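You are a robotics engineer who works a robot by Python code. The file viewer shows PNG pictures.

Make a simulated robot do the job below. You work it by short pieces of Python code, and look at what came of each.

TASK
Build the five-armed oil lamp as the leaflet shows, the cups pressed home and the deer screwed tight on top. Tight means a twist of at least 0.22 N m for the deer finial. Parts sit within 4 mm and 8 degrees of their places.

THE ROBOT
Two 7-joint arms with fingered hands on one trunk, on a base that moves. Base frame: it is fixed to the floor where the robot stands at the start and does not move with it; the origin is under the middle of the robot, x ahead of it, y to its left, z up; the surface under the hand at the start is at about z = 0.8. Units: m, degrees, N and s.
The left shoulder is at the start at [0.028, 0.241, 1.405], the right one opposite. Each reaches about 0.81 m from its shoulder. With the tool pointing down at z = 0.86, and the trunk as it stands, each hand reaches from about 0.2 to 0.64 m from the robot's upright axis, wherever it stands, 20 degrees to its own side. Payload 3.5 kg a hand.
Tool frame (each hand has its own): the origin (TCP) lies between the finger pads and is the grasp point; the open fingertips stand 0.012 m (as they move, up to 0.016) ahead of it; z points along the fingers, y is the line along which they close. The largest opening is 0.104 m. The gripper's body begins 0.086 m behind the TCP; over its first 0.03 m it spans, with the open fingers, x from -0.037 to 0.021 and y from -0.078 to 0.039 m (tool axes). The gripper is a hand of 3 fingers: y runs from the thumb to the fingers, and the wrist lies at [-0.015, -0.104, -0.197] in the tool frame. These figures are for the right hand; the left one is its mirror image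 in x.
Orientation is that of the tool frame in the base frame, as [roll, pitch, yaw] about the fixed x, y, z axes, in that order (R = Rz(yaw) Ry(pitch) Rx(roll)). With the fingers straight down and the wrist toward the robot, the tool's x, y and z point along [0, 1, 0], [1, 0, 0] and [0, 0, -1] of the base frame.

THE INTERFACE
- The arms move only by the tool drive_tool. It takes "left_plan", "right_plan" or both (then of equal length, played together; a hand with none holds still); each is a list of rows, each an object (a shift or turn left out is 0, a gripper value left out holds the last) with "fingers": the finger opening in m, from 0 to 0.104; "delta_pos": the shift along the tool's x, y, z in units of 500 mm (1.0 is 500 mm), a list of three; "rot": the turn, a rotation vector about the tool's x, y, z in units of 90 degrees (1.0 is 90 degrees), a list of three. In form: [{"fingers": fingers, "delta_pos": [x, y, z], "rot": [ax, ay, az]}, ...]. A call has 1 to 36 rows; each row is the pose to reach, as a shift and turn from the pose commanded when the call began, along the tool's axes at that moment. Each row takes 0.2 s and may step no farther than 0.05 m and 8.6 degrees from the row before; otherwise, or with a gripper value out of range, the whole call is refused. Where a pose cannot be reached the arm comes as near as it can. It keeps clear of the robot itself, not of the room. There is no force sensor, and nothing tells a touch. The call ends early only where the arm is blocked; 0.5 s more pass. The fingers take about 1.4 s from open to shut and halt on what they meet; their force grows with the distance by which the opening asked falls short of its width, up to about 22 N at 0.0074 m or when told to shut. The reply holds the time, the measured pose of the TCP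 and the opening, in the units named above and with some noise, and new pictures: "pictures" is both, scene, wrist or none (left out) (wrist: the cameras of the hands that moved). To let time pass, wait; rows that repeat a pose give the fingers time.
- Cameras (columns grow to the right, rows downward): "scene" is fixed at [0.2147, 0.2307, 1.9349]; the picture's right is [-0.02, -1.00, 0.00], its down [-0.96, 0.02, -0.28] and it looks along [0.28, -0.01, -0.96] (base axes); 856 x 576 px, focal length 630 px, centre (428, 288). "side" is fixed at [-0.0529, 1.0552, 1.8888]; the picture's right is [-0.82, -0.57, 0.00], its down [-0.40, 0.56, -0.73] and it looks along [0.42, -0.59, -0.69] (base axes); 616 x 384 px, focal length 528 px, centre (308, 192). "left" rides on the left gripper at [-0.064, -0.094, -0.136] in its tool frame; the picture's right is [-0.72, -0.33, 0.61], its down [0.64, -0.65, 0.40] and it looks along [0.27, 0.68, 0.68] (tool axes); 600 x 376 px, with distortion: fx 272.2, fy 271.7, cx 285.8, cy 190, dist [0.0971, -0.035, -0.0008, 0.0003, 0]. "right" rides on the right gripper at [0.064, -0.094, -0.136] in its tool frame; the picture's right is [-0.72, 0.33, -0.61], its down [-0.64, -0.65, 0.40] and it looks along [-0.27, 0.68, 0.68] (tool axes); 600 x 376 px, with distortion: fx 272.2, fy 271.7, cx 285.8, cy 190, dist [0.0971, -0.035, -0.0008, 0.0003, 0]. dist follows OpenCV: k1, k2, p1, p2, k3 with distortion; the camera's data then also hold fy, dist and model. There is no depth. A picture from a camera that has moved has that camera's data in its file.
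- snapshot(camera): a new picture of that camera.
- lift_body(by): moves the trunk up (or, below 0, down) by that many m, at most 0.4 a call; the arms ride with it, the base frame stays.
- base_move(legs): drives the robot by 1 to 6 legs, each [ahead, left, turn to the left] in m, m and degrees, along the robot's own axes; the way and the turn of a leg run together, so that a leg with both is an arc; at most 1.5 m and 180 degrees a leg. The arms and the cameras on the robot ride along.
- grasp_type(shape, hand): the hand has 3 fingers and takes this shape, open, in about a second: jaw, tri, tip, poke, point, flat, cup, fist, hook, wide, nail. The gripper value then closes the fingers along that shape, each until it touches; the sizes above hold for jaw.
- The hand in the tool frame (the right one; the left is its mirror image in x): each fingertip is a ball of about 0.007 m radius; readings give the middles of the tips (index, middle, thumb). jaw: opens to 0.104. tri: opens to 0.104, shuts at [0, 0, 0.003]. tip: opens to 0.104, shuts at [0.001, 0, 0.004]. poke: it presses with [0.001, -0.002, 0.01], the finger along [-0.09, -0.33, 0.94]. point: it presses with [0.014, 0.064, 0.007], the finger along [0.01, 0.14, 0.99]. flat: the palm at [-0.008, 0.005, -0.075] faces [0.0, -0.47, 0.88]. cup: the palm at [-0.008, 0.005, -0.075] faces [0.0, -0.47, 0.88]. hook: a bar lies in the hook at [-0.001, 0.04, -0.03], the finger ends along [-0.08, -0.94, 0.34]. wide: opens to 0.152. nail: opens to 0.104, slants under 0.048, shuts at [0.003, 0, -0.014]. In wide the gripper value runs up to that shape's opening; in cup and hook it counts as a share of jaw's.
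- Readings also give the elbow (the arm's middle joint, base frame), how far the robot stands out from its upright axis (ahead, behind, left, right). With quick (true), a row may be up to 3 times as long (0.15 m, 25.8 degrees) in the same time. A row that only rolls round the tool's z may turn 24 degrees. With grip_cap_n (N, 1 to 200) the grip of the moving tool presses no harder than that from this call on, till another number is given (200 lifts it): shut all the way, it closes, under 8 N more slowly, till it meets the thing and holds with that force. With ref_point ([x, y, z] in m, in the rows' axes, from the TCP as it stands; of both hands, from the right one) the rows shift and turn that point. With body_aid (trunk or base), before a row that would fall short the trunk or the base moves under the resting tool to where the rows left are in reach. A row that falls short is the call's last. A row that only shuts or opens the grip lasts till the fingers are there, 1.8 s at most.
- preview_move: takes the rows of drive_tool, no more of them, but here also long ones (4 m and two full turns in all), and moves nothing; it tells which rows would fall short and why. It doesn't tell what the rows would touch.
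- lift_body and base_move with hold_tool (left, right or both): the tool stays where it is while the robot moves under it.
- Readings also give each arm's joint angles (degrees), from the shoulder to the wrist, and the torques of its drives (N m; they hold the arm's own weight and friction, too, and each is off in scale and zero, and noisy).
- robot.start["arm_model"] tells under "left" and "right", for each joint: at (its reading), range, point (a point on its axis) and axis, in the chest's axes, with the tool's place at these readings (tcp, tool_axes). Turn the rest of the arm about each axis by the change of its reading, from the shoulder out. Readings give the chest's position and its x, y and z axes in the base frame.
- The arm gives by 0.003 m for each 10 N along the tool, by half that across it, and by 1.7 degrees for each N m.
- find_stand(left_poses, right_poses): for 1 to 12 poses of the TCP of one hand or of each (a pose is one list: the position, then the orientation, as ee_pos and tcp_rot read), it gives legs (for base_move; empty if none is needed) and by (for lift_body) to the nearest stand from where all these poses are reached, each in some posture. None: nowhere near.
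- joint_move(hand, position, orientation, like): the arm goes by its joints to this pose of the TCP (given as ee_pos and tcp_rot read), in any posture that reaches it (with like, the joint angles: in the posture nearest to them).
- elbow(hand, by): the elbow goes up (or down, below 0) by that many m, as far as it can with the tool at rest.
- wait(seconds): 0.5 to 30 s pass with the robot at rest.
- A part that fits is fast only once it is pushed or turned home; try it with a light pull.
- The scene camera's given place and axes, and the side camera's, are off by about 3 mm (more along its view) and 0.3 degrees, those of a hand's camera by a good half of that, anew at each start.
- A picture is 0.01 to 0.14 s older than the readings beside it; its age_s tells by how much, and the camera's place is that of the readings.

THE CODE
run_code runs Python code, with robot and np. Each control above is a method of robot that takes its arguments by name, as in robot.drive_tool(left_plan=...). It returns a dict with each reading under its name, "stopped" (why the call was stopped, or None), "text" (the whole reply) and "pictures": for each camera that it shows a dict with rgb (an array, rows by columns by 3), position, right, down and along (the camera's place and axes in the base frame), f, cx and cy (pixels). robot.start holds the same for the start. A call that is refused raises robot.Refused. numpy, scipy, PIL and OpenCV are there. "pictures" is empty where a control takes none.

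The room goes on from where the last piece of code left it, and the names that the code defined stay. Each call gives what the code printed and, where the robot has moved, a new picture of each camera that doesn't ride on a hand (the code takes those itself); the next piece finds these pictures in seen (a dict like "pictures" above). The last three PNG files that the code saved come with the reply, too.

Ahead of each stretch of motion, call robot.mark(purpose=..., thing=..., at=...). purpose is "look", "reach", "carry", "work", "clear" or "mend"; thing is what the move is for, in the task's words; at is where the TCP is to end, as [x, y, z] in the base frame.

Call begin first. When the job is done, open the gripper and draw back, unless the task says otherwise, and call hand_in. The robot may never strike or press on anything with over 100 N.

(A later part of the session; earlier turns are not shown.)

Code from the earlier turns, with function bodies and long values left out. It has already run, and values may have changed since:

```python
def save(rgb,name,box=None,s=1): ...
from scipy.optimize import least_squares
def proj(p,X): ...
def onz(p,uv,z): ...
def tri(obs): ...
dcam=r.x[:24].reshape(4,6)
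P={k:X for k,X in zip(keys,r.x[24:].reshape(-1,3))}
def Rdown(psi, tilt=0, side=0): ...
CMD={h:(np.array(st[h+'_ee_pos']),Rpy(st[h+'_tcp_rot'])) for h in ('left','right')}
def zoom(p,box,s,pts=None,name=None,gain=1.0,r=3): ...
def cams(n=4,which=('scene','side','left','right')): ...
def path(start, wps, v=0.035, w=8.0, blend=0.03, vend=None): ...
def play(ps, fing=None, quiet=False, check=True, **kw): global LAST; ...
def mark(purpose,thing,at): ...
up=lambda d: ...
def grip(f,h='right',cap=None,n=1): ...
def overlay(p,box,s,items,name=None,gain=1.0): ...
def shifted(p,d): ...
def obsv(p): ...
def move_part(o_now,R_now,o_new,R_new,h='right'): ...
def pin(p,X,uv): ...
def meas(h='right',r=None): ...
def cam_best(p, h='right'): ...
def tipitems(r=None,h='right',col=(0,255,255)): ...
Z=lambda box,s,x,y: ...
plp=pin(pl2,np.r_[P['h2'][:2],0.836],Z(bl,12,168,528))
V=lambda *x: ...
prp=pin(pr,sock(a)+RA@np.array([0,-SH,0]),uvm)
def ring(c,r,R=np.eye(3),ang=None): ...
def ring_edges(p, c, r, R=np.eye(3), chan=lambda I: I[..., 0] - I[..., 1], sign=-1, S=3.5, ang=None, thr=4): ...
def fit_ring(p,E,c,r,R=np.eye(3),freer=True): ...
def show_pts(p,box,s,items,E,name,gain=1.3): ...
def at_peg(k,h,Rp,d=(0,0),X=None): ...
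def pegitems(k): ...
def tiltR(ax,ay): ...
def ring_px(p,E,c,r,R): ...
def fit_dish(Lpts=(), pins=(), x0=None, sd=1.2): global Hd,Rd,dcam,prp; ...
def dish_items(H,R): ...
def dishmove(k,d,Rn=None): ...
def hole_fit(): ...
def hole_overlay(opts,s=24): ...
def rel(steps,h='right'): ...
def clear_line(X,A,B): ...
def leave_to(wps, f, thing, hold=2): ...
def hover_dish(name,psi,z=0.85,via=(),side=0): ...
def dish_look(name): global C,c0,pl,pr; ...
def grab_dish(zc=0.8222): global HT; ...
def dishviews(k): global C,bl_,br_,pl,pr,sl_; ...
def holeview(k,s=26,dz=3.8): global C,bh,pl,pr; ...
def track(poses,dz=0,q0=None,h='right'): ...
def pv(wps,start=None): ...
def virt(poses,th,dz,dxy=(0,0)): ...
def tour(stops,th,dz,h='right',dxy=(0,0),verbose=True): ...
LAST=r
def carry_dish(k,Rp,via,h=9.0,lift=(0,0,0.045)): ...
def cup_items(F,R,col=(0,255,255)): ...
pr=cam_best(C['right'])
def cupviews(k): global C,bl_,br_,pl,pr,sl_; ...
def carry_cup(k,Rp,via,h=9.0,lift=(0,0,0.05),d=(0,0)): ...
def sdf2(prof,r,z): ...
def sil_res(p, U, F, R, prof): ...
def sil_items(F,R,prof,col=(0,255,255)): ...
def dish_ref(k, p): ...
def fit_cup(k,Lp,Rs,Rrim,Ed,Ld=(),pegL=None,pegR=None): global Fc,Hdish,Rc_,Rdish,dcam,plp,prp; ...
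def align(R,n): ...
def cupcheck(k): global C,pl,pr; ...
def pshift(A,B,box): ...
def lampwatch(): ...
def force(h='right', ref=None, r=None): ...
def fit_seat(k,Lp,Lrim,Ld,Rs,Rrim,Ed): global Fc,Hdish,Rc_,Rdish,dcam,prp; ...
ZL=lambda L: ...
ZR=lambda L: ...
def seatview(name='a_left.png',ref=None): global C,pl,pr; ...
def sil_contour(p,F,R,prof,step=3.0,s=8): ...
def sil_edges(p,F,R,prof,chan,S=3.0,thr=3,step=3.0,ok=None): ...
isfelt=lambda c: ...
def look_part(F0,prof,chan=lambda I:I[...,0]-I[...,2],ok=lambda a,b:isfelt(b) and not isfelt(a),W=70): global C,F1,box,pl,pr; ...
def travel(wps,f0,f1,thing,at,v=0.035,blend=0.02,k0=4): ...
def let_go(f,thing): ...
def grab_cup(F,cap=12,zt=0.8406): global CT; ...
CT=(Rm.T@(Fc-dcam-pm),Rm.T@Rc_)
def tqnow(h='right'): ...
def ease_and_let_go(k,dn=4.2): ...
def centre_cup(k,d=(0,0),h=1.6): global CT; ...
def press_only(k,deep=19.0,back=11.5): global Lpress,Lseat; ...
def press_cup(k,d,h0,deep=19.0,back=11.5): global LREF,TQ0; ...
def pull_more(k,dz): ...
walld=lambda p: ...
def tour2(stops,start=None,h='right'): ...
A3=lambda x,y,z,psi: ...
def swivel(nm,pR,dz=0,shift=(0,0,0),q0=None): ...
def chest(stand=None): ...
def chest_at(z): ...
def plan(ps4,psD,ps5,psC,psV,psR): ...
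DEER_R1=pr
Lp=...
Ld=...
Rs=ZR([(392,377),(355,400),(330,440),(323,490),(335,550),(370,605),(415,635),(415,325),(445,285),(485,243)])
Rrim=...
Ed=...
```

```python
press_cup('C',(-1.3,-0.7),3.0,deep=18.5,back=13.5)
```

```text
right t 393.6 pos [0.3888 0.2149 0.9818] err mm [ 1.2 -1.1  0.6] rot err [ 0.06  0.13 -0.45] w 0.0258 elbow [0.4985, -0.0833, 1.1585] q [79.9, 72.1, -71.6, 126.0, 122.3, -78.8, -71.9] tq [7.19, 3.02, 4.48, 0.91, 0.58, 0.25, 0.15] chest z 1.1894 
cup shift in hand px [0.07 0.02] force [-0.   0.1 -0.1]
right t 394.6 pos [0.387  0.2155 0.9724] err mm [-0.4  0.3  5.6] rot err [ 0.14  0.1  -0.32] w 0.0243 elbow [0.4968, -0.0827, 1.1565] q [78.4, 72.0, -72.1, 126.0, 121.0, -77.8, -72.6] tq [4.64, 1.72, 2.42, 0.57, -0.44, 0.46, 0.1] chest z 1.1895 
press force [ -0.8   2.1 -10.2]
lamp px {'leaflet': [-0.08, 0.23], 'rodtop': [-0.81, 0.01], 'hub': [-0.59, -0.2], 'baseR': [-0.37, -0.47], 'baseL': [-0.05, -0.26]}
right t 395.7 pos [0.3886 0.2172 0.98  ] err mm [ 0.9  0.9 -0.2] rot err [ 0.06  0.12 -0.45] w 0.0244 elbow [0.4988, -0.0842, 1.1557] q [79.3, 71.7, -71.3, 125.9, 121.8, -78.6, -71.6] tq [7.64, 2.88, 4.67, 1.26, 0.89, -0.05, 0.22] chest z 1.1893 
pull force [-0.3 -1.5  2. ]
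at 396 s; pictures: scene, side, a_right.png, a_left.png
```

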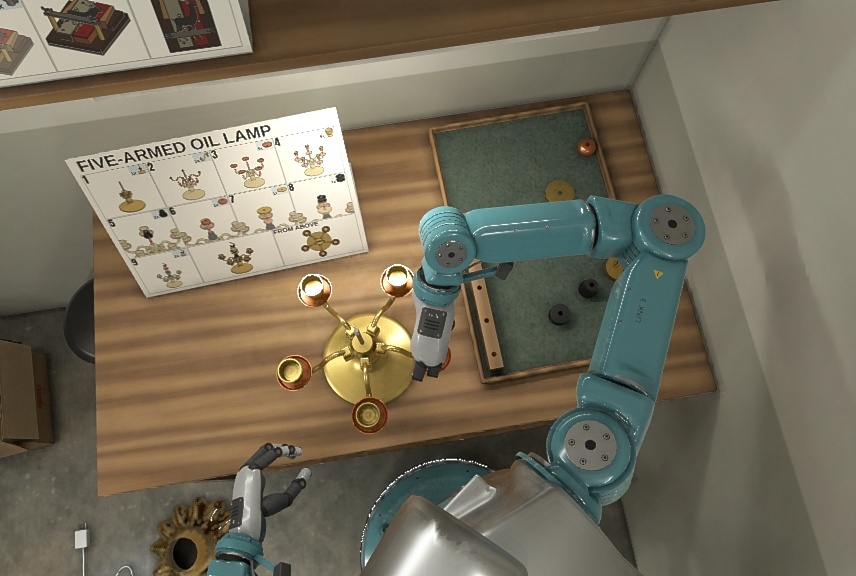

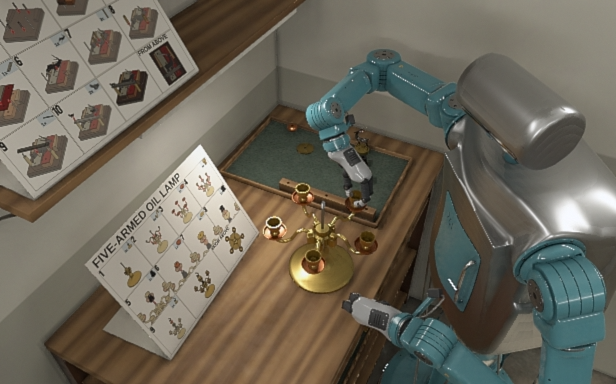

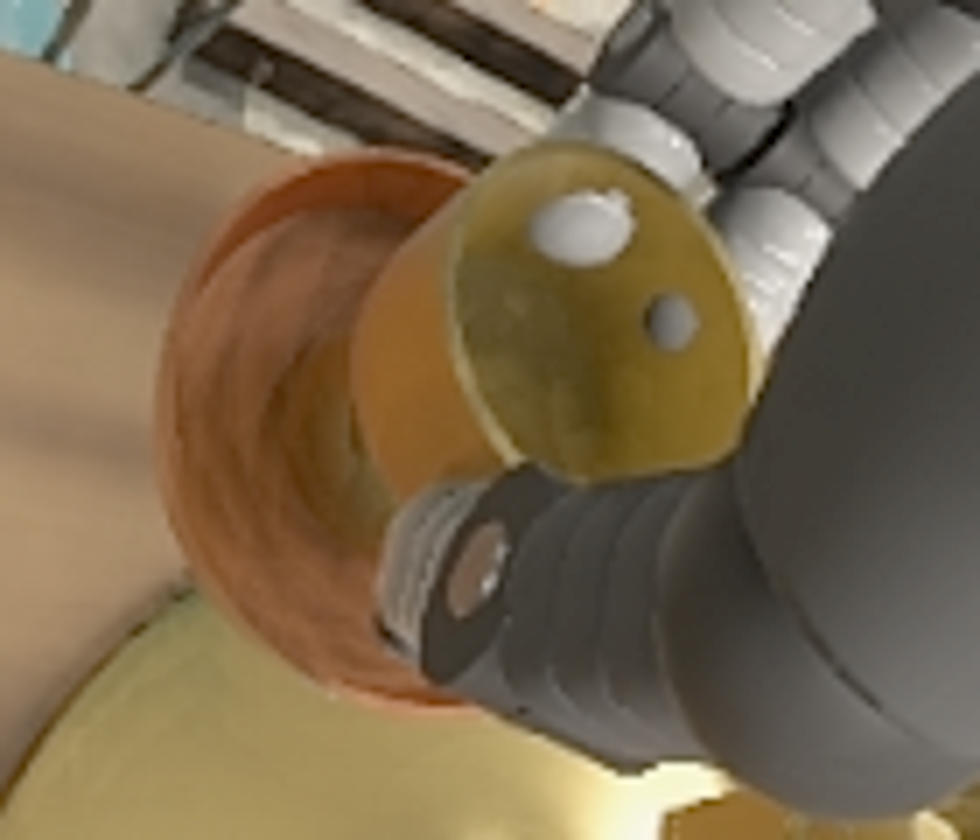

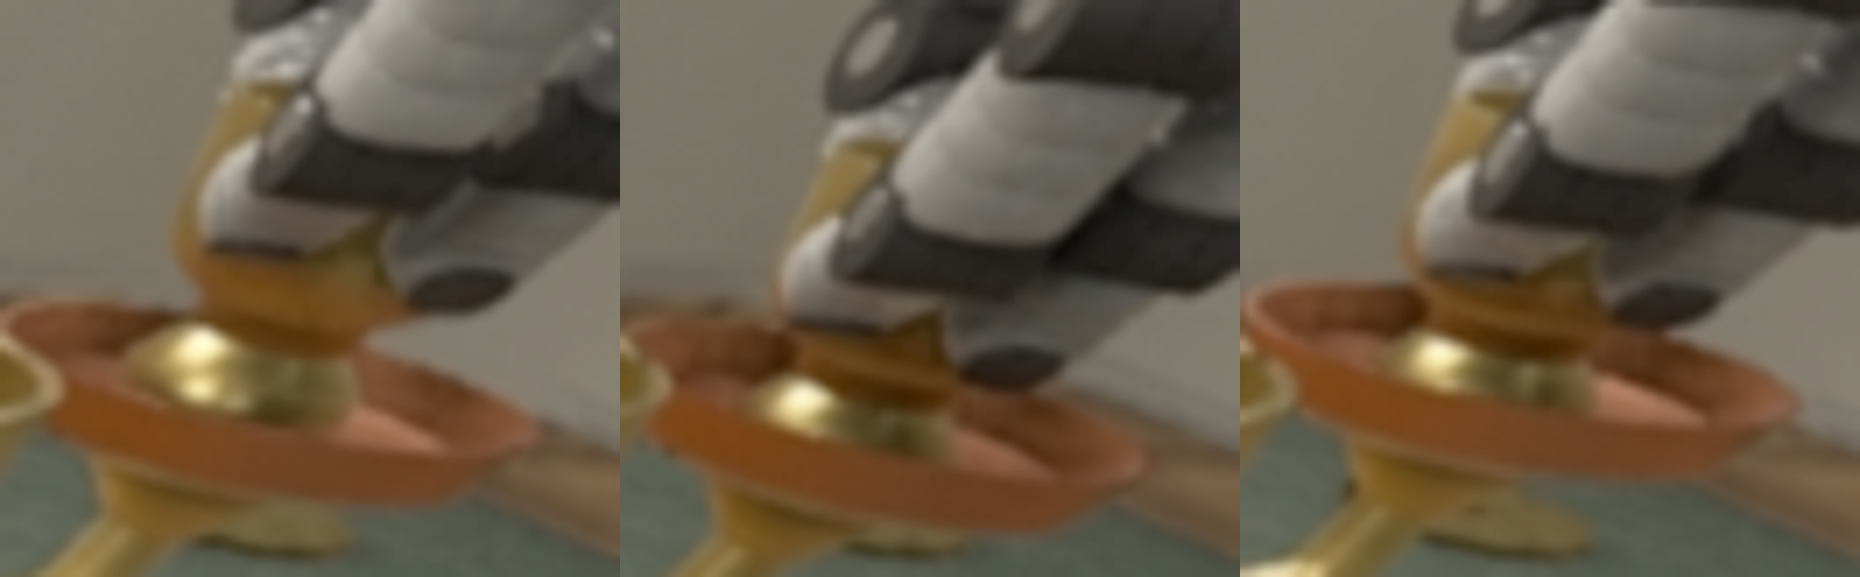

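```python
ease_and_let_go('C',5.2)
p0,R0=CMD['right']; Rg=Rdown(182); t=np.r_[(P['vase']+Rg@np.array([0.001,0,0]))[:2]+[0,0.003],0.868]
wps=[(p0+up(0.047),R0),A3(0.48,0.07,0.97,178),A3(0.53,-0.05,0.895,182),(t,Rg)]; tour2([('vase',wps)])
travel(wps,0.054,0.042,'vase',np.r_[t[:2],0.84],blend=0.015); print('elbow to wall',walld(LAST['right_elbow'])+0.006)
C=cams(12); pr=cam_best(C['right']); pl=obsv(C['left'])
c=proj(pr,P['vase']-up(0.018))[0].astype(int); box=(c[0]-70,c[1]-60,c[0]+70,c[1]+60); print(np.array(box))
overlay(pr,box,8,[((0,255,255),[ring(P['vase'],0.009),ring(np.r_[P['vase'][:2],0.809],0.0175)],2)]+tipitems(),'a_right.png',gain=2.0); save(pr['rgb'],'b_right.png',s=2); save(pl['rgb'],'a_left.png',box=(270,0,600,220),s=5)
```

```text
vase   maxerr 0.0 marg 16 wall: elbow 0.097 wrist 0.196 [  66.   97.  -86.   93.  114.  -93. -148.] elbow [ 0.42 -0.19  1.19] 14
right t 400.6 pos [ 0.5325 -0.0756  0.8677] err mm [ 1.1 -1.8 -0.3] rot err [ 0.15  0.29 -0.08] w 0.0424 elbow [0.4266, -0.1868, 1.1925] q [64.2, 98.1, -83.8, 93.5, 114.2, -93.4, -148.8] tq [2.75, 8.54, 4.02, 0.36, 0.25, -0.5, 0.2] chest z 1.1841 
13 rows
elbow to wall 0.10141725775633753
[172 196 312 316]
at 401 s; pictures: scene, side, a_right.png, b_right.png, a_left.png
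```

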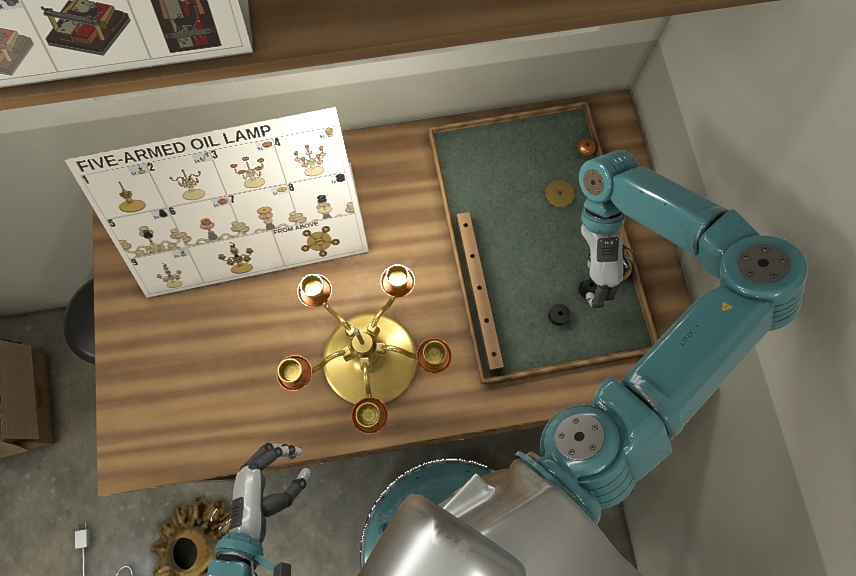

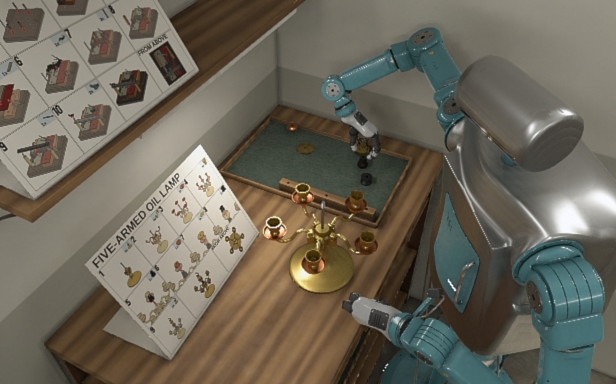

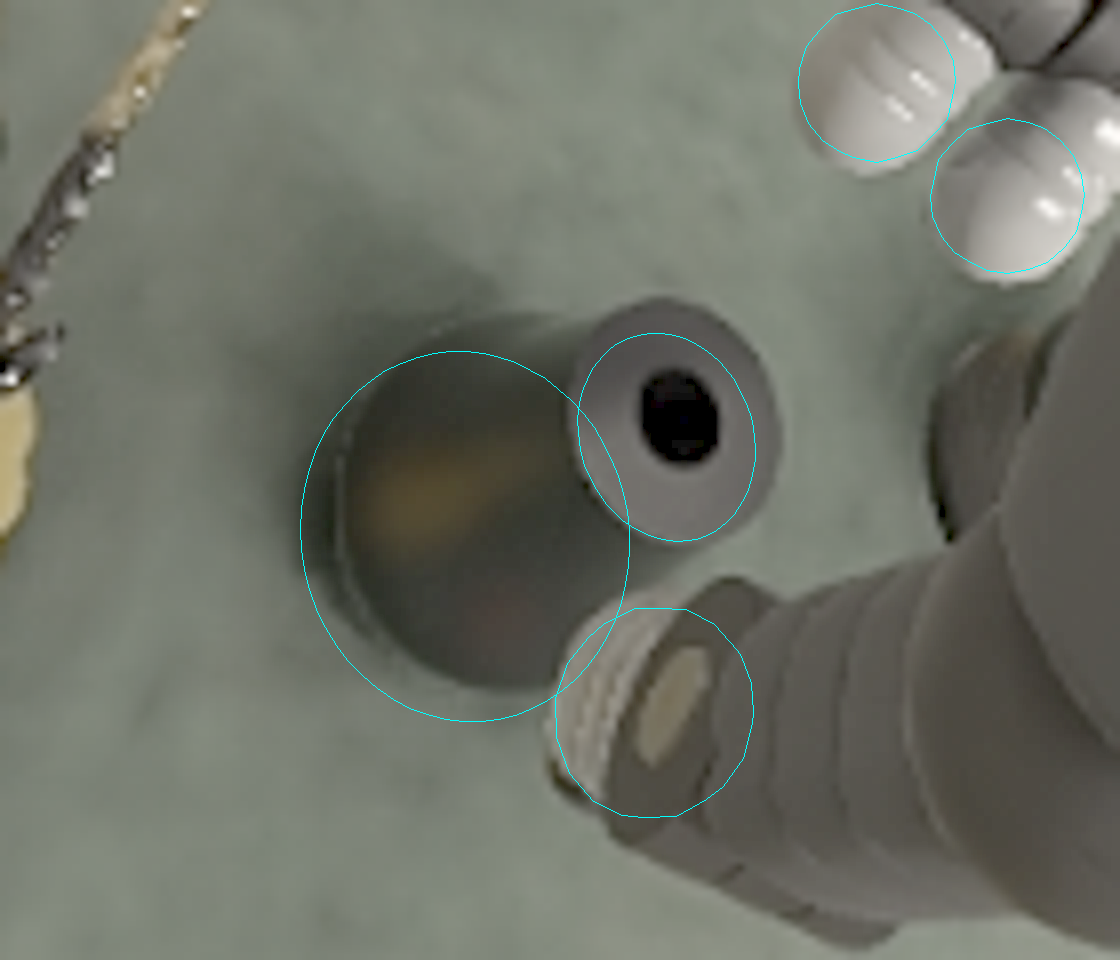

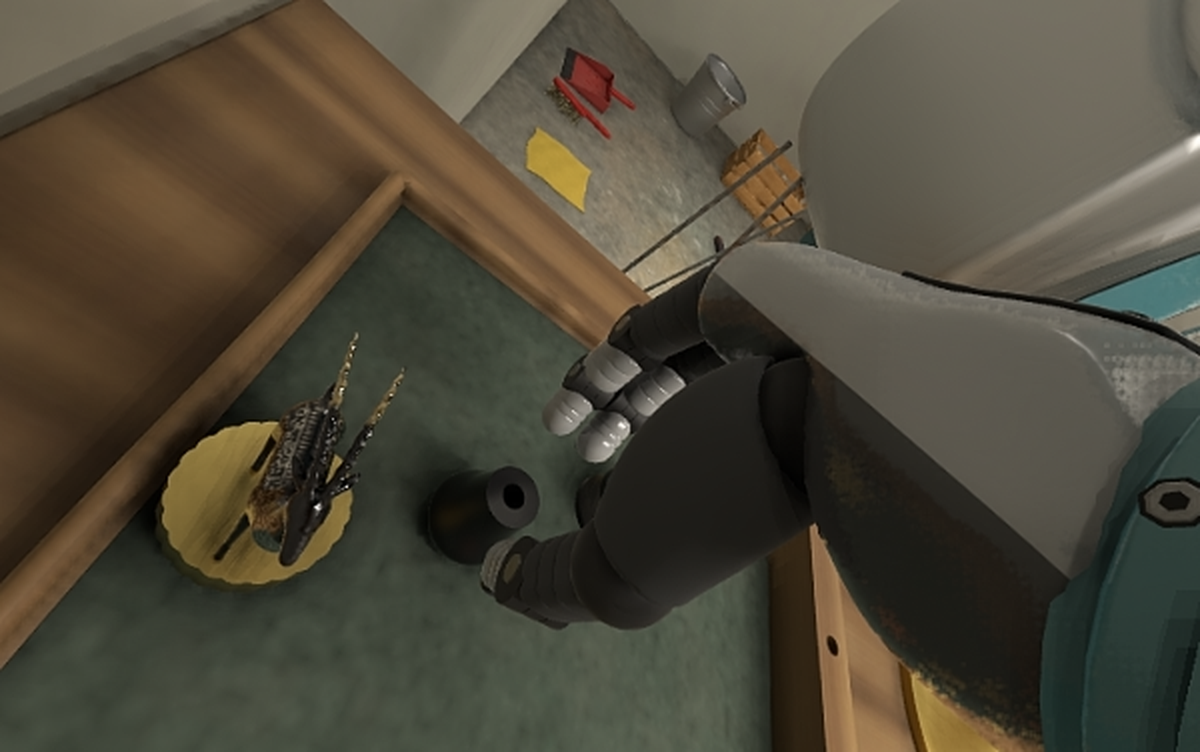

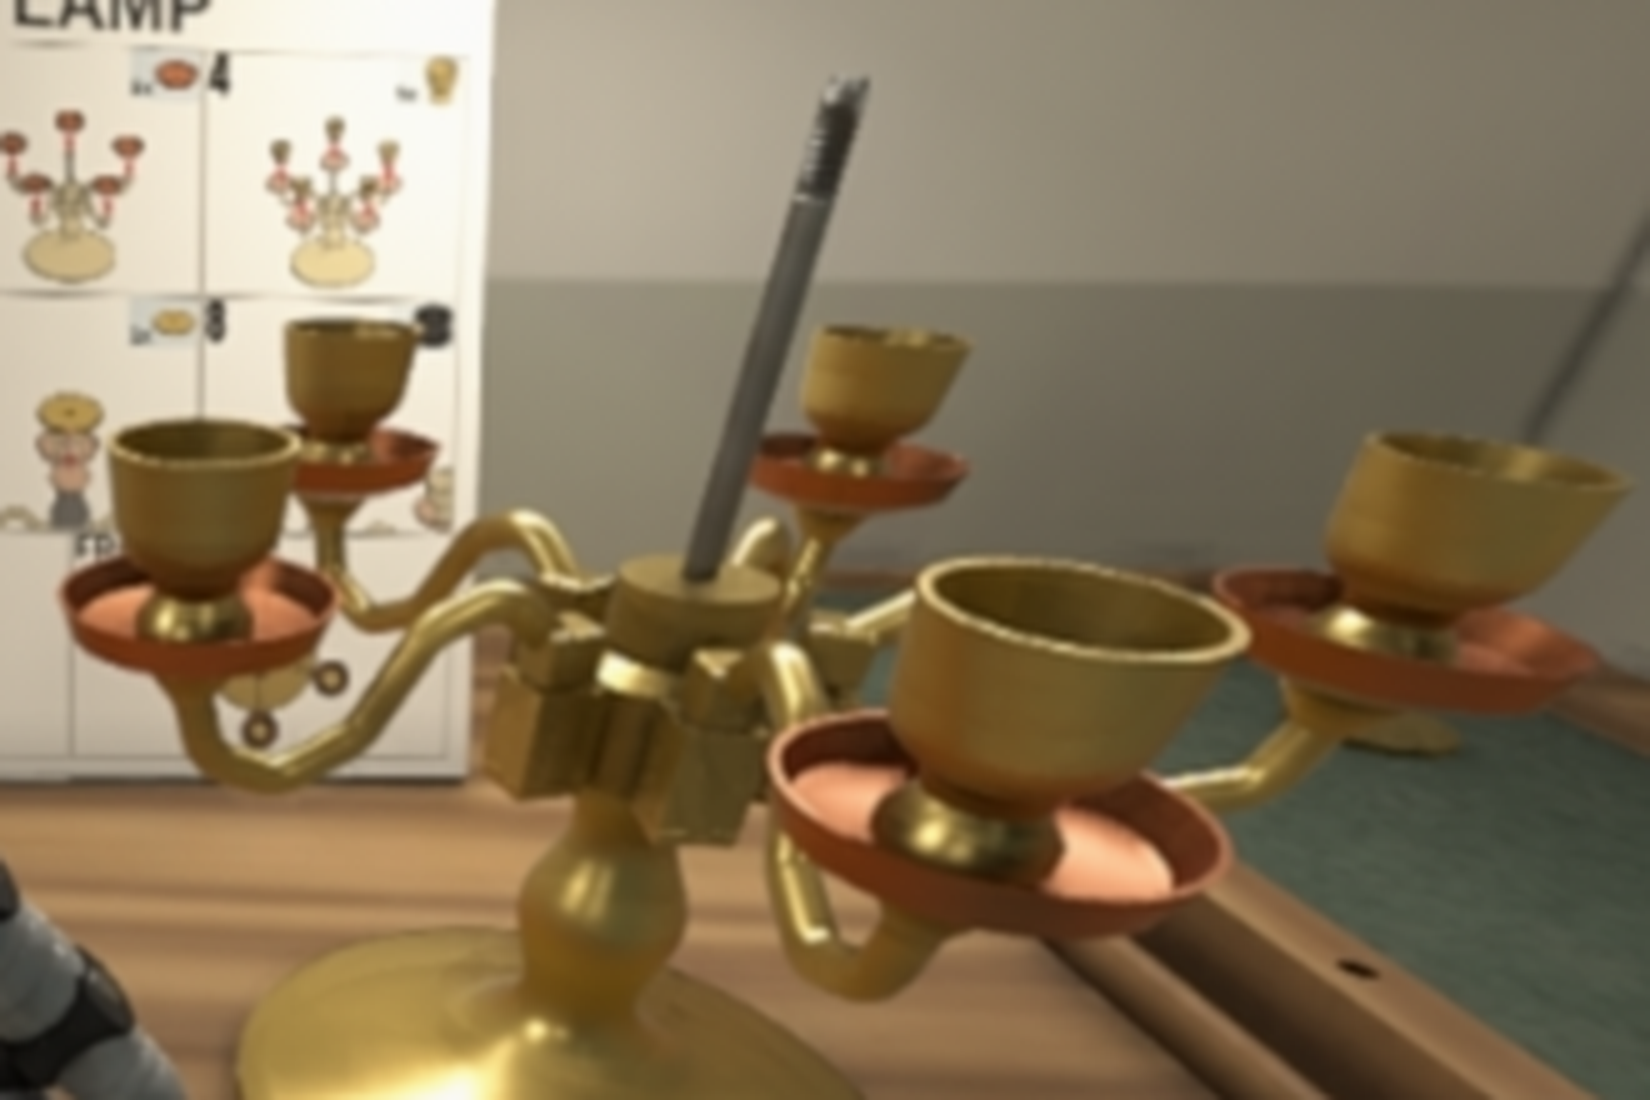

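```python
DEER_R2=pr; gray=lambda I:I.mean(-1)
Hc=onz(pr,Z(box,8,679,417),0.844); print('hole at',Hc)
for rep in range(2):
    Eh=ring_edges(pr,Hc,0.004,chan=gray,sign=1,S=2,ang=np.arange(0,360,15.),thr=2); Hc,rh,e=fit_ring(pr,Eh,Hc,0.004)
print('hole',Hc.round(4),rh,e)
ZB=lambda L:[Z(box,8,*u) for u in L]
top=ZB([(660,296),(720,315),(765,365),(783,430),(770,500),(720,541),(600,320),(570,380),(575,450),(610,510)]); print('top r',np.linalg.norm(np.array([onz(pr,u,0.844) for u in top])-Hc,axis=1).round(4))
bel=ZB([(450,325),(390,365),(352,420),(338,480),(348,560),(385,635),(440,678),(500,690)])
for z in (0.812,0.815,0.818,0.821): print(z,np.linalg.norm((np.array([onz(pr,u,z) for u in bel])-Hc)[:,:2],axis=1).round(4))
R0=CMD['right'][1]; tg=np.r_[Hc[:2],0.840]
for u in [(357,335),(403,370),(288,565)]:
    print([ (onz(pr,np.array(u)/2,z).round(3).tolist(),(R0.T@(onz(pr,np.array(u)/2,z)-tg)*1000).round(0).tolist()) for z in (0.88,0.905)])
print('deer disc',onz(pr,(255/2,503/2),0.8195)); print('nose',tri([(pr,(288/2,565/2)),(DEER_R1,(351/2,592/2))]))
zoom(pr,(65,155,215,305),7,name='a_right.png',gain=1.8)
```

```text
hole at [ 0.5296 -0.0759  0.844 ]
hole [ 0.5296 -0.0758  0.844 ] 0.004422756406779326 0.06247817189400243
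top r [0.0109 0.0109 0.011  0.011  0.0111 0.0109 0.011  0.011  0.011  0.011 ]
0.812 [0.0182 0.0172 0.0168 0.0164 0.0162 0.0166 0.0168 0.0167]
0.815 [0.0177 0.0175 0.0177 0.0178 0.0177 0.0181 0.0179 0.0174]
0.818 [0.0174 0.018  0.0188 0.0192 0.0193 0.0196 0.0191 0.0181]
0.821 [0.0173 0.0186 0.0199 0.0206 0.0209 0.0211 0.0204 0.019 ]
[([0.545, -0.146, 0.88], [71.0, -13.0, -40.0]), ([0.563, -0.144, 0.905], [69.0, -31.0, -65.0])]
[([0.545, -0.133, 0.88], [57.0, -13.0, -40.0]), ([0.562, -0.133, 0.905], [58.0, -30.0, -65.0])]
[([0.596, -0.123, 0.88], [50.0, -64.0, -40.0]), ([0.603, -0.126, 0.905], [52.0, -71.0, -65.0])]
deer disc [ 0.5705 -0.1363  0.8195]
nose (array([ 0.5957, -0.1239,  0.8801]), array([-1.1306, -0.9015, -0.2399, -1.426 ]))
at 401 s; pictures: a_right.png
```

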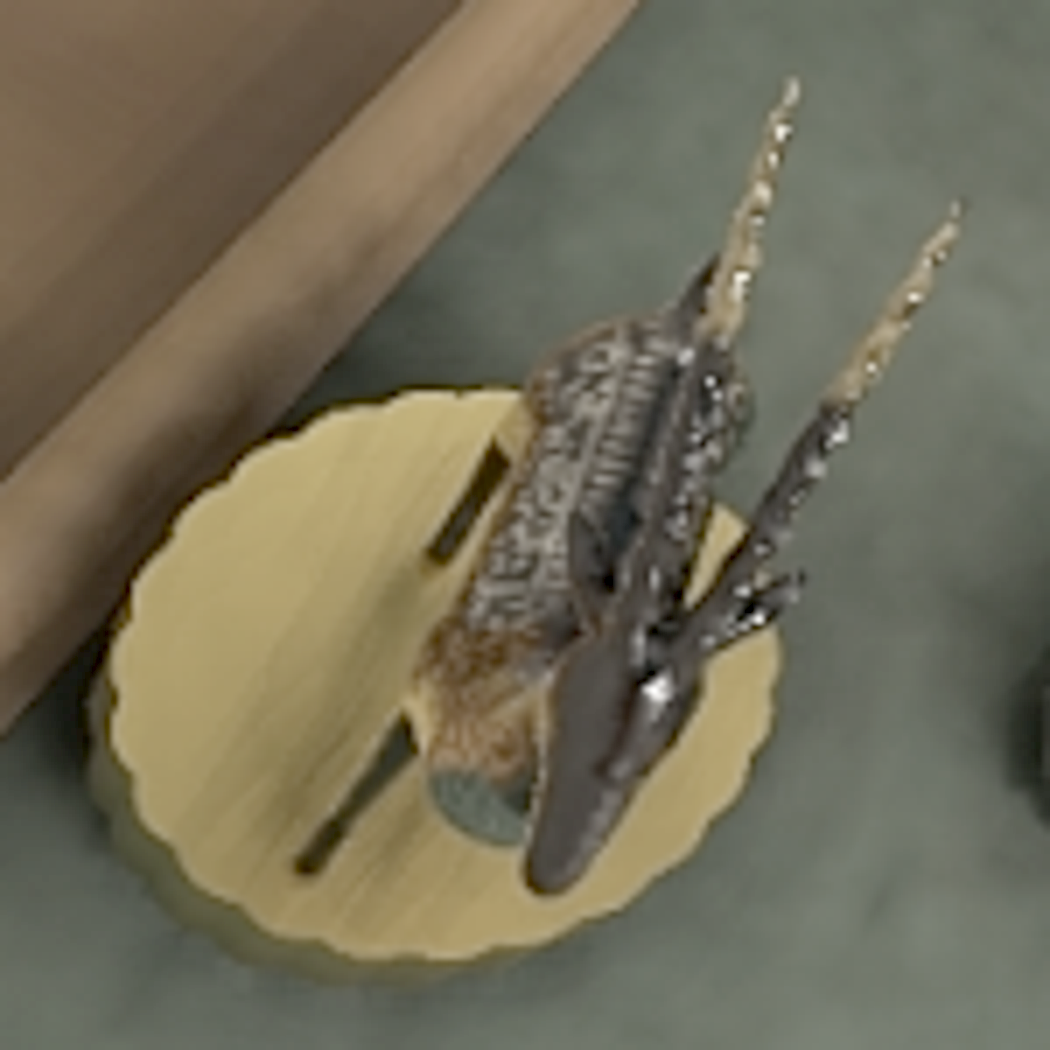

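```python
VASE=np.array([(0,0),(15.5,0),(17.3,3),(17.7,6),(17,10),(14.5,16),(11.8,22),(10.2,28),(10.3,32),(11,35),(0,35)],float)/1000
ROD=P['rod'].copy(); print(ROD,P['foot'])
def rod_items(col=(0,255,0)): return [(col,[np.vstack([ring(ROD,0.0035),ring(P['foot'],0.0035)])],0),(col,[ring(P['foot'],0.0163),ring(ROD,0.0035)],2)]
def grab(F,zt,opens,close,cap,thing,x=-0.0008):
    global CT
    p0,R0=CMD['right']; pm,Rm=meas('right'); tg=np.r_[(F-R0@np.array([x,0,0]))[:2],zt]; d=tg-pm-up(0.0003); p1=p0+d
    mark('reach',thing,tg)
    play({'right':[(np.r_[(p0+0.85*d)[:2],p1[2]+0.016],R0),(p1+up(0.006),R0),(p1,R0)]},{'right':opens},check=False); pm,Rm=meas('right'); x0=Rm.T@(F-pm); print('part in tool',(x0*1000).round(1))
    r=grip(close,cap=cap); pm,Rm=meas('right'); CT=(np.array([x0[0]*0.7-0.0004,0.0,(Rm.T@(F-pm))[2]]),Rm.T@np.eye(3)); return r
def rodviews(prof):
    global C,pr,pl,br_,bl_,sl_
    C=cams(10); pr=cam_best(C['right']); pl=obsv(C['left']); pm,Rm=meas('right'); F=pm+Rm@CT[0]
    br_=(150,180,340,340); overlay(pr,br_,6,sil_items(F,Rm@CT[1],prof)+rod_items(),'a_right.png',gain=1.6)
    bl_=(400,0,484,56); sl_=16; overlay(pl,bl_,sl_,rod_items(),'a_left.png',gain=1.5)
def carry_rod(Rp,via,prof,thing,h=7.0,lift=(0,0,0.05),d=(0,0)):
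    p0,R0=CMD['right']; at=lambda hh:(ROD+np.array([d[0],d[1],hh])/1000-Rp@CT[0],Rp)
    ps=path(CMD['right'],[(p0+np.array(lift),R0)]+list(via)+[at(h+22),at(h)],v=0.035,w=8,blend=0.018)
    if ps[-2][0][2]-ps[-1][0][2]>0.008: ps=ps[:-1]+[at(h+3),ps[-1]]
    if ps[0][0][2]-p0[2]>0.008: ps=[(p0+up(0.005),R0)]+ps
    mark('carry',thing,ps[-1][0]); r=play({'right':ps}); print(len(ps),r['right_fingertips']); rodviews(prof)
r=grab(np.r_[Hc[:2],0.809],0.8405,[0.040,0.037,0.032],0.010,12,'vase'); assert r['right_width']>0.0115
carry_rod(Rdown(110),[A3(0.50,0.09,1.02,155),A3(0.44,0.25,1.10,120)],VASE,'vase',lift=(-0.002,0.006,0.05),d=(-1.5,1.0))
```

```text
[0.4139 0.3275 1.0377] [0.4138 0.3274 0.9493]
right t 401.6 pos [ 0.5289 -0.0765  0.8421] err mm [ 0.4 -1.7  1.6] rot err [ 0.07  0.2  -0.06] w 0.0341 elbow [0.429, -0.1806, 1.1848] q [62.0, 96.0, -86.2, 92.0, 114.0, -89.0, -150.1] tq [3.27, 8.88, 3.96, 0.38, 0.28, -0.58, 0.22] chest z 1.1841 
part in tool [-0.6 -0.8 33.1]
right t 402.8 pos [ 0.5289 -0.0766  0.8421] err mm [ 0.4 -1.8  1.6] rot err [ 0.07  0.2  -0.07] w 0.022 elbow [0.429, -0.1806, 1.1848] q [62.0, 96.0, -86.2, 92.0, 114.0, -89.0, -150.1] tq [3.35, 8.39, 4.16, 0.11, 0.33, -0.67, 0.2] chest z 1.1841 
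tips [[0.006, 0.0168, 0.0037], [-0.0108, 0.0159, 0.0033], [-0.0012, -0.015, 0.0018]]
right t 406.9 pos [0.4153 0.3263 1.0769] err mm [ 3.7 -1.9 -0.8] rot err [ 0.15 -0.09 -0.  ] w 0.0214 elbow [0.5185, -0.0262, 1.1836] q [93.1, 60.7, -65.9, 124.7, 100.8, -70.6, -2.3] tq [9.16, 0.96, 5.09, -0.04, 0.2, 0.84, 0.15] chest z 1.1905 
19 [[0.006, 0.0168, 0.0037], [-0.0108, 0.0159, 0.0033], [0.0004, -0.0147, 0.0021]]
at 407 s; pictures: scene, side, a_right.png, a_left.png
```

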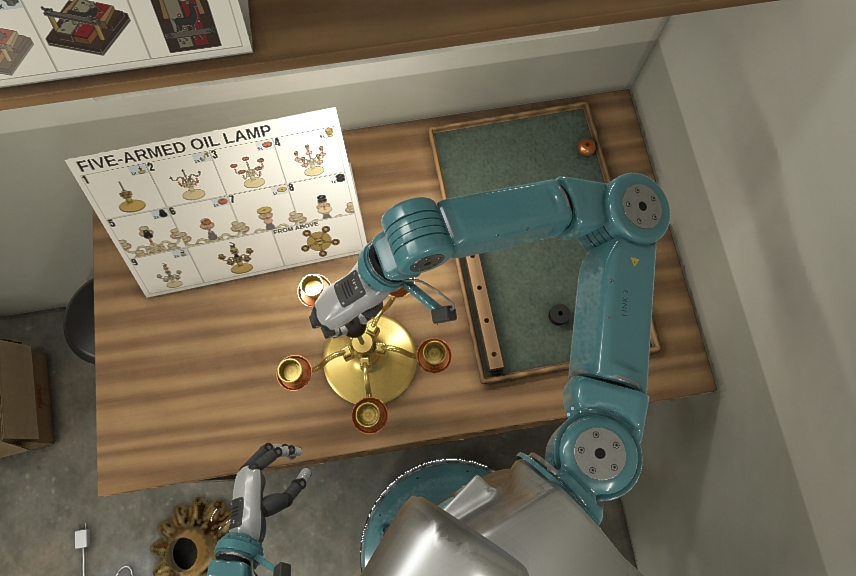

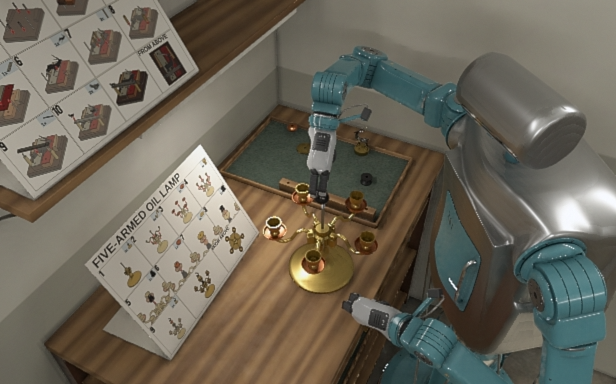

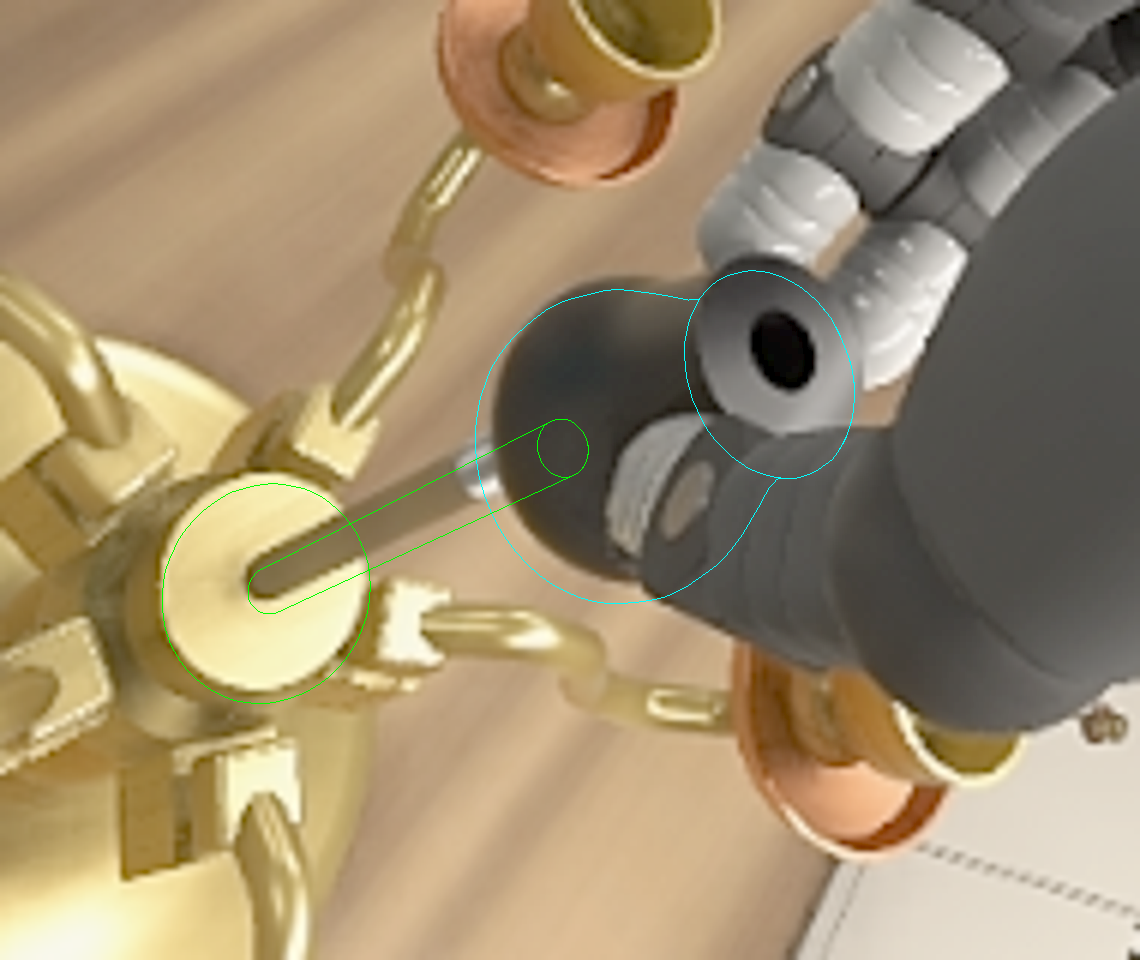

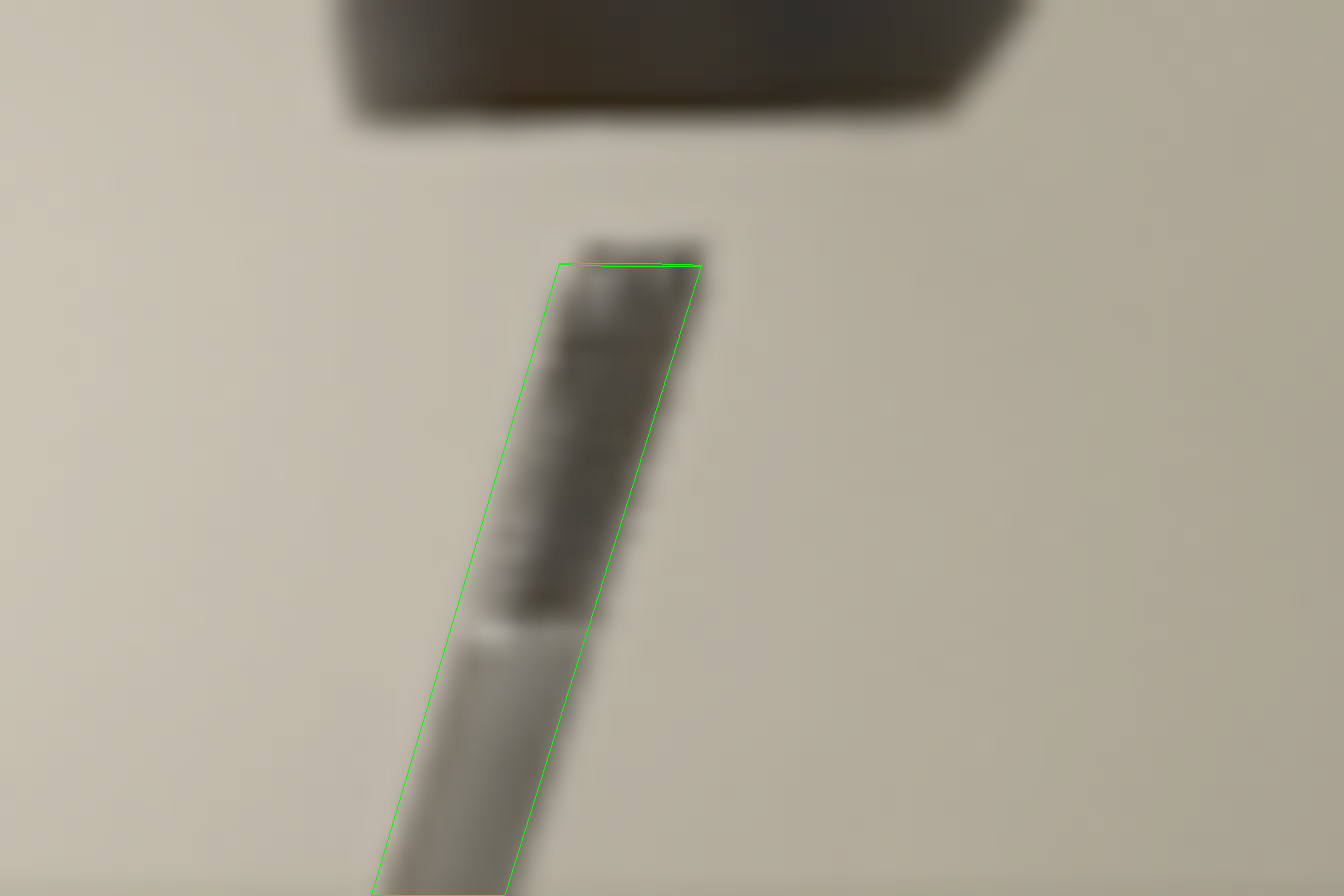

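```python
VASE=np.array([(0,0),(14.7,0),(16.2,3.2),(17.4,6.5),(17.5,9),(16.6,12),(14.3,17),(11.8,22),(10.2,28),(10.3,32),(11,35),(0,35)],float)/1000
RODP=np.array([(0,-0.088),(0.00335,-0.088),(0.00335,0),(0,0)])
ZR=lambda L:[Z(br_,6,*u) for u in L]
def fit_rod(prof,Lp,Rs,rodR,tipL,rings=(),hub=(),sd_tilt=5,below=None):
    # rings: (points in the right picture, height, radius); hub: points on a ring round the rod (height, radius)
    global Fc,Rc_,prp,plp,dcam
    pm,Rm=meas('right'); F0=pm+Rm@CT[0]; R0_=Rm@CT[1]; plp=pin(pl,ROD,tipL)
    un=lambda x:(F0+x[:3]/1000,tiltR(*x[3:5])@R0_,shifted(pr,x[5:8]/1000))
    def f(x):
        F,R,q=un(x); o=[x[5:8]/1.5,(x[:3]-x[5:8])/3.0,x[3:5]/sd_tilt,sil_res(plp,Lp,F,R,prof)/0.25]
        if len(Rs): o.append(sil_res(q,Rs,F,R,prof)/0.35)
        if len(rodR): o.append(sil_res(q,rodR,ROD,np.eye(3),RODP)/0.3)
        for U,h,r in rings: o.append(ring_px(q,np.array(U),F+R[:,2]*h,r,R)/0.5)
        for U,z,r in hub: o.append(ring_px(q,np.array(U),np.r_[ROD[:2],z],r,np.eye(3))/0.6)
        return np.concatenate(o)
    s=least_squares(f,np.zeros(8),loss='soft_l1',jac=lambda x:np.array([(f(x+0.05*e)-f(x-0.05*e))/0.1 for e in np.eye(8)]).T,max_nfev=15); Fc,Rc_,prp=un(s.x); dcam=s.x[5:8]/1000
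    print('bottom - rod tip',((Fc-ROD)*1000).round(1),'tilt',np.degrees(Rc_[:2,2]).round(1),'cam off',s.x[5:8].round(1),'in tool',(Rm.T@(Fc-dcam-pm)*1000).round(1),'rms',np.sqrt(np.mean(s.fun**2)).round(2))
    global RINGS; RINGS=([(h,r) for U,h,r in rings],[(z,r) for U,z,r in hub]); it=rodscene(Fc,Rc_,prof)
    show_pts(prp,br_,6,it,list(Rs)+list(rodR)+[u for U,_,_ in list(rings)+list(hub) for u in U],'a_right.png',gain=1.6); show_pts(plp,bl_,sl_,it,list(Lp),'a_left.png',gain=1.5)
def rodscene(F,R,prof):
    return sil_items(F,R,prof)+[((0,255,0),[np.vstack([ring(ROD,0.00335),ring(P['foot'],0.00335)])],0),((0,255,0),[ring(np.r_[ROD[:2],z],r) for z,r in RINGS[1]]+[ring(ROD,0.00335)],9),((0,255,255),[ring(F+R[:,2]*h,r,R) for h,r in RINGS[0]]+[ring(F,0.0043,R)],9)]
def rodcheck(prof):
    global C,pr,pl
    C=cams(8); pr=cam_best(C['right']); pl=obsv(C['left']); pm,Rm=meas('right'); F=pm+dcam+Rm@CT[0]; R=Rm@CT[1]; q=dict(plp); q['rgb']=pl['rgb']; it=rodscene(F,R,prof)
    overlay(shifted(pr,dcam),br_,6,it,'a_right.png',gain=1.6); overlay(q,bl_,sl_,it,'a_left.png',gain=1.5)
    print('by readings bottom - tip',((F-ROD)*1000).round(1),'px/mm right',[((proj(pr,ROD-up(0.02)+e/1000)[0]-proj(pr,ROD-up(0.02))[0])*6).round(1).tolist() for e in np.eye(3)],'left',[((proj(pl,ROD+e/1000)[0]-proj(pl,ROD)[0])*sl_).round(1).tolist() for e in np.eye(3)])
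Lp=ZL([(336,5),(345,70),(357,120),(420,127),(650,120),(880,120),(955,112),(995,60),(1035,5)])
Rs=ZR([(680,277),(620,276),(560,295),(515,340),(494,400),(497,470),(525,530),(570,568),(620,582)])
top=ZR([(765,253),(815,272),(850,315),(862,365),(722,272),(699,320),(703,385),(735,420)])
Ht=onz(pr,Z(br_,6,783,350),(meas('right')[0][2]+0.002)); Eh=ring_edges(pr,Ht,0.0043,chan=gray,sign=1,S=2,ang=np.arange(0,360,30.),thr=2)
hubp=ZR([(260,471),(320,487),(360,540),(368,600),(340,660),(280,691),(215,680),(172,630),(160,565),(190,500)])
fit_rod(VASE,Lp,Rs,ZR([(300,533),(380,492),(450,455),(310,582),(390,542),(470,500)]),Z(bl_,sl_,645,245),rings=[(top,0.035,0.011),(Eh,0.035,0.0044)],hub=[(hubp,0.9493,0.0163)])
```

```text
bottom - rod tip [3.8 0.6 5.6] tilt [-0.3  1.7] cam off [ 2.3  0.2 -1.4] in tool [-0.6  1.4 32.3] rms 0.74
at 407 s; pictures: a_right.png, a_left.png
```

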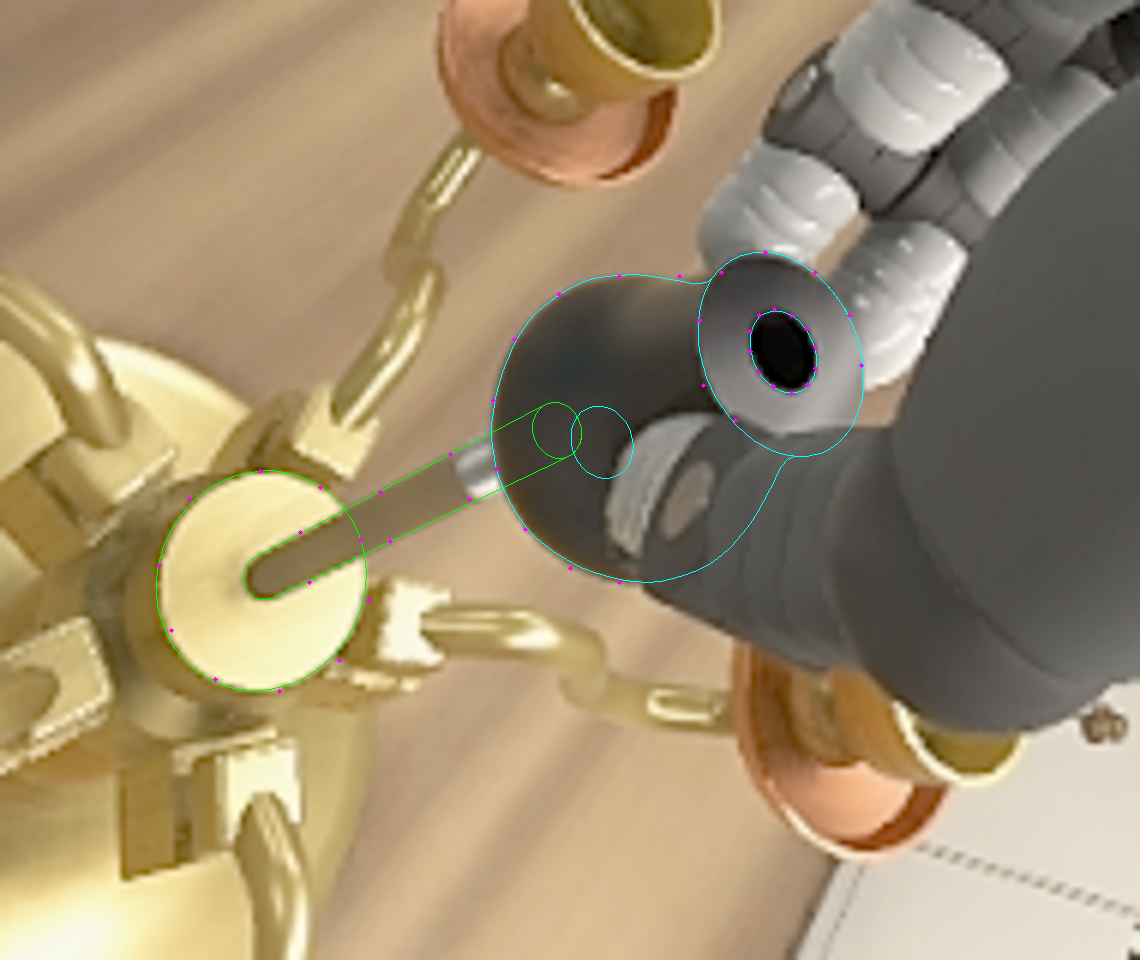

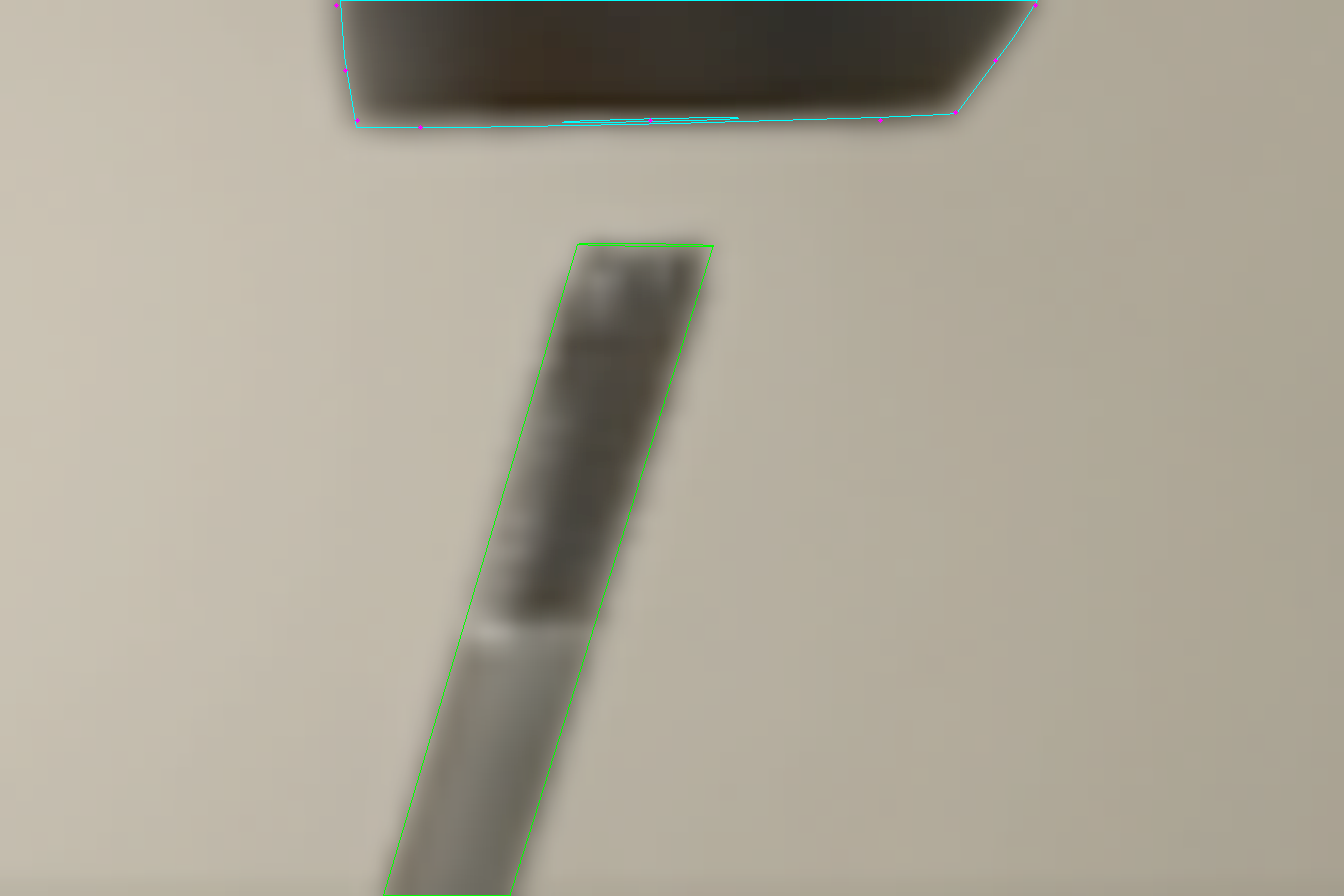

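```python
def centre_rod(prof,d=(0,0),h=1.8):
    global CT
    pm,Rm=meas('right'); CT=(Rm.T@(Fc-dcam-pm),Rm.T@Rc_)
    pe,Re=move_part(Fc,Rc_,ROD+np.array([d[0],d[1],h])/1000,align(Rc_,np.array([0,0,1.])))
    play({'right':[(pe+up(0.002),Re),(pe,Re)]},check=False); rodcheck(prof)
centre_rod(VASE,(0.5,0))
```

```text
right t 407.7 pos [0.4117 0.3255 1.0739] err mm [ 3.2 -1.1 -0.1] rot err [0.05 0.07 0.04] w 0.0214 elbow [0.5179, -0.0342, 1.18] q [91.9, 62.1, -65.5, 126.5, 100.3, -68.3, -2.1] tq [9.1, 1.07, 4.99, -0.31, 0.2, 0.75, 0.16] chest z 1.1905 
by readings bottom - tip [-0.1  0.7  2.6] px/mm right [[4.4, 6.5], [5.4, -4.7], [4.0, -2.0]] left [[-5.7, -0.4], [-19.3, -0.2], [6.8, -22.1]]
at 408 s; pictures: scene, side, a_right.png, a_left.png
```

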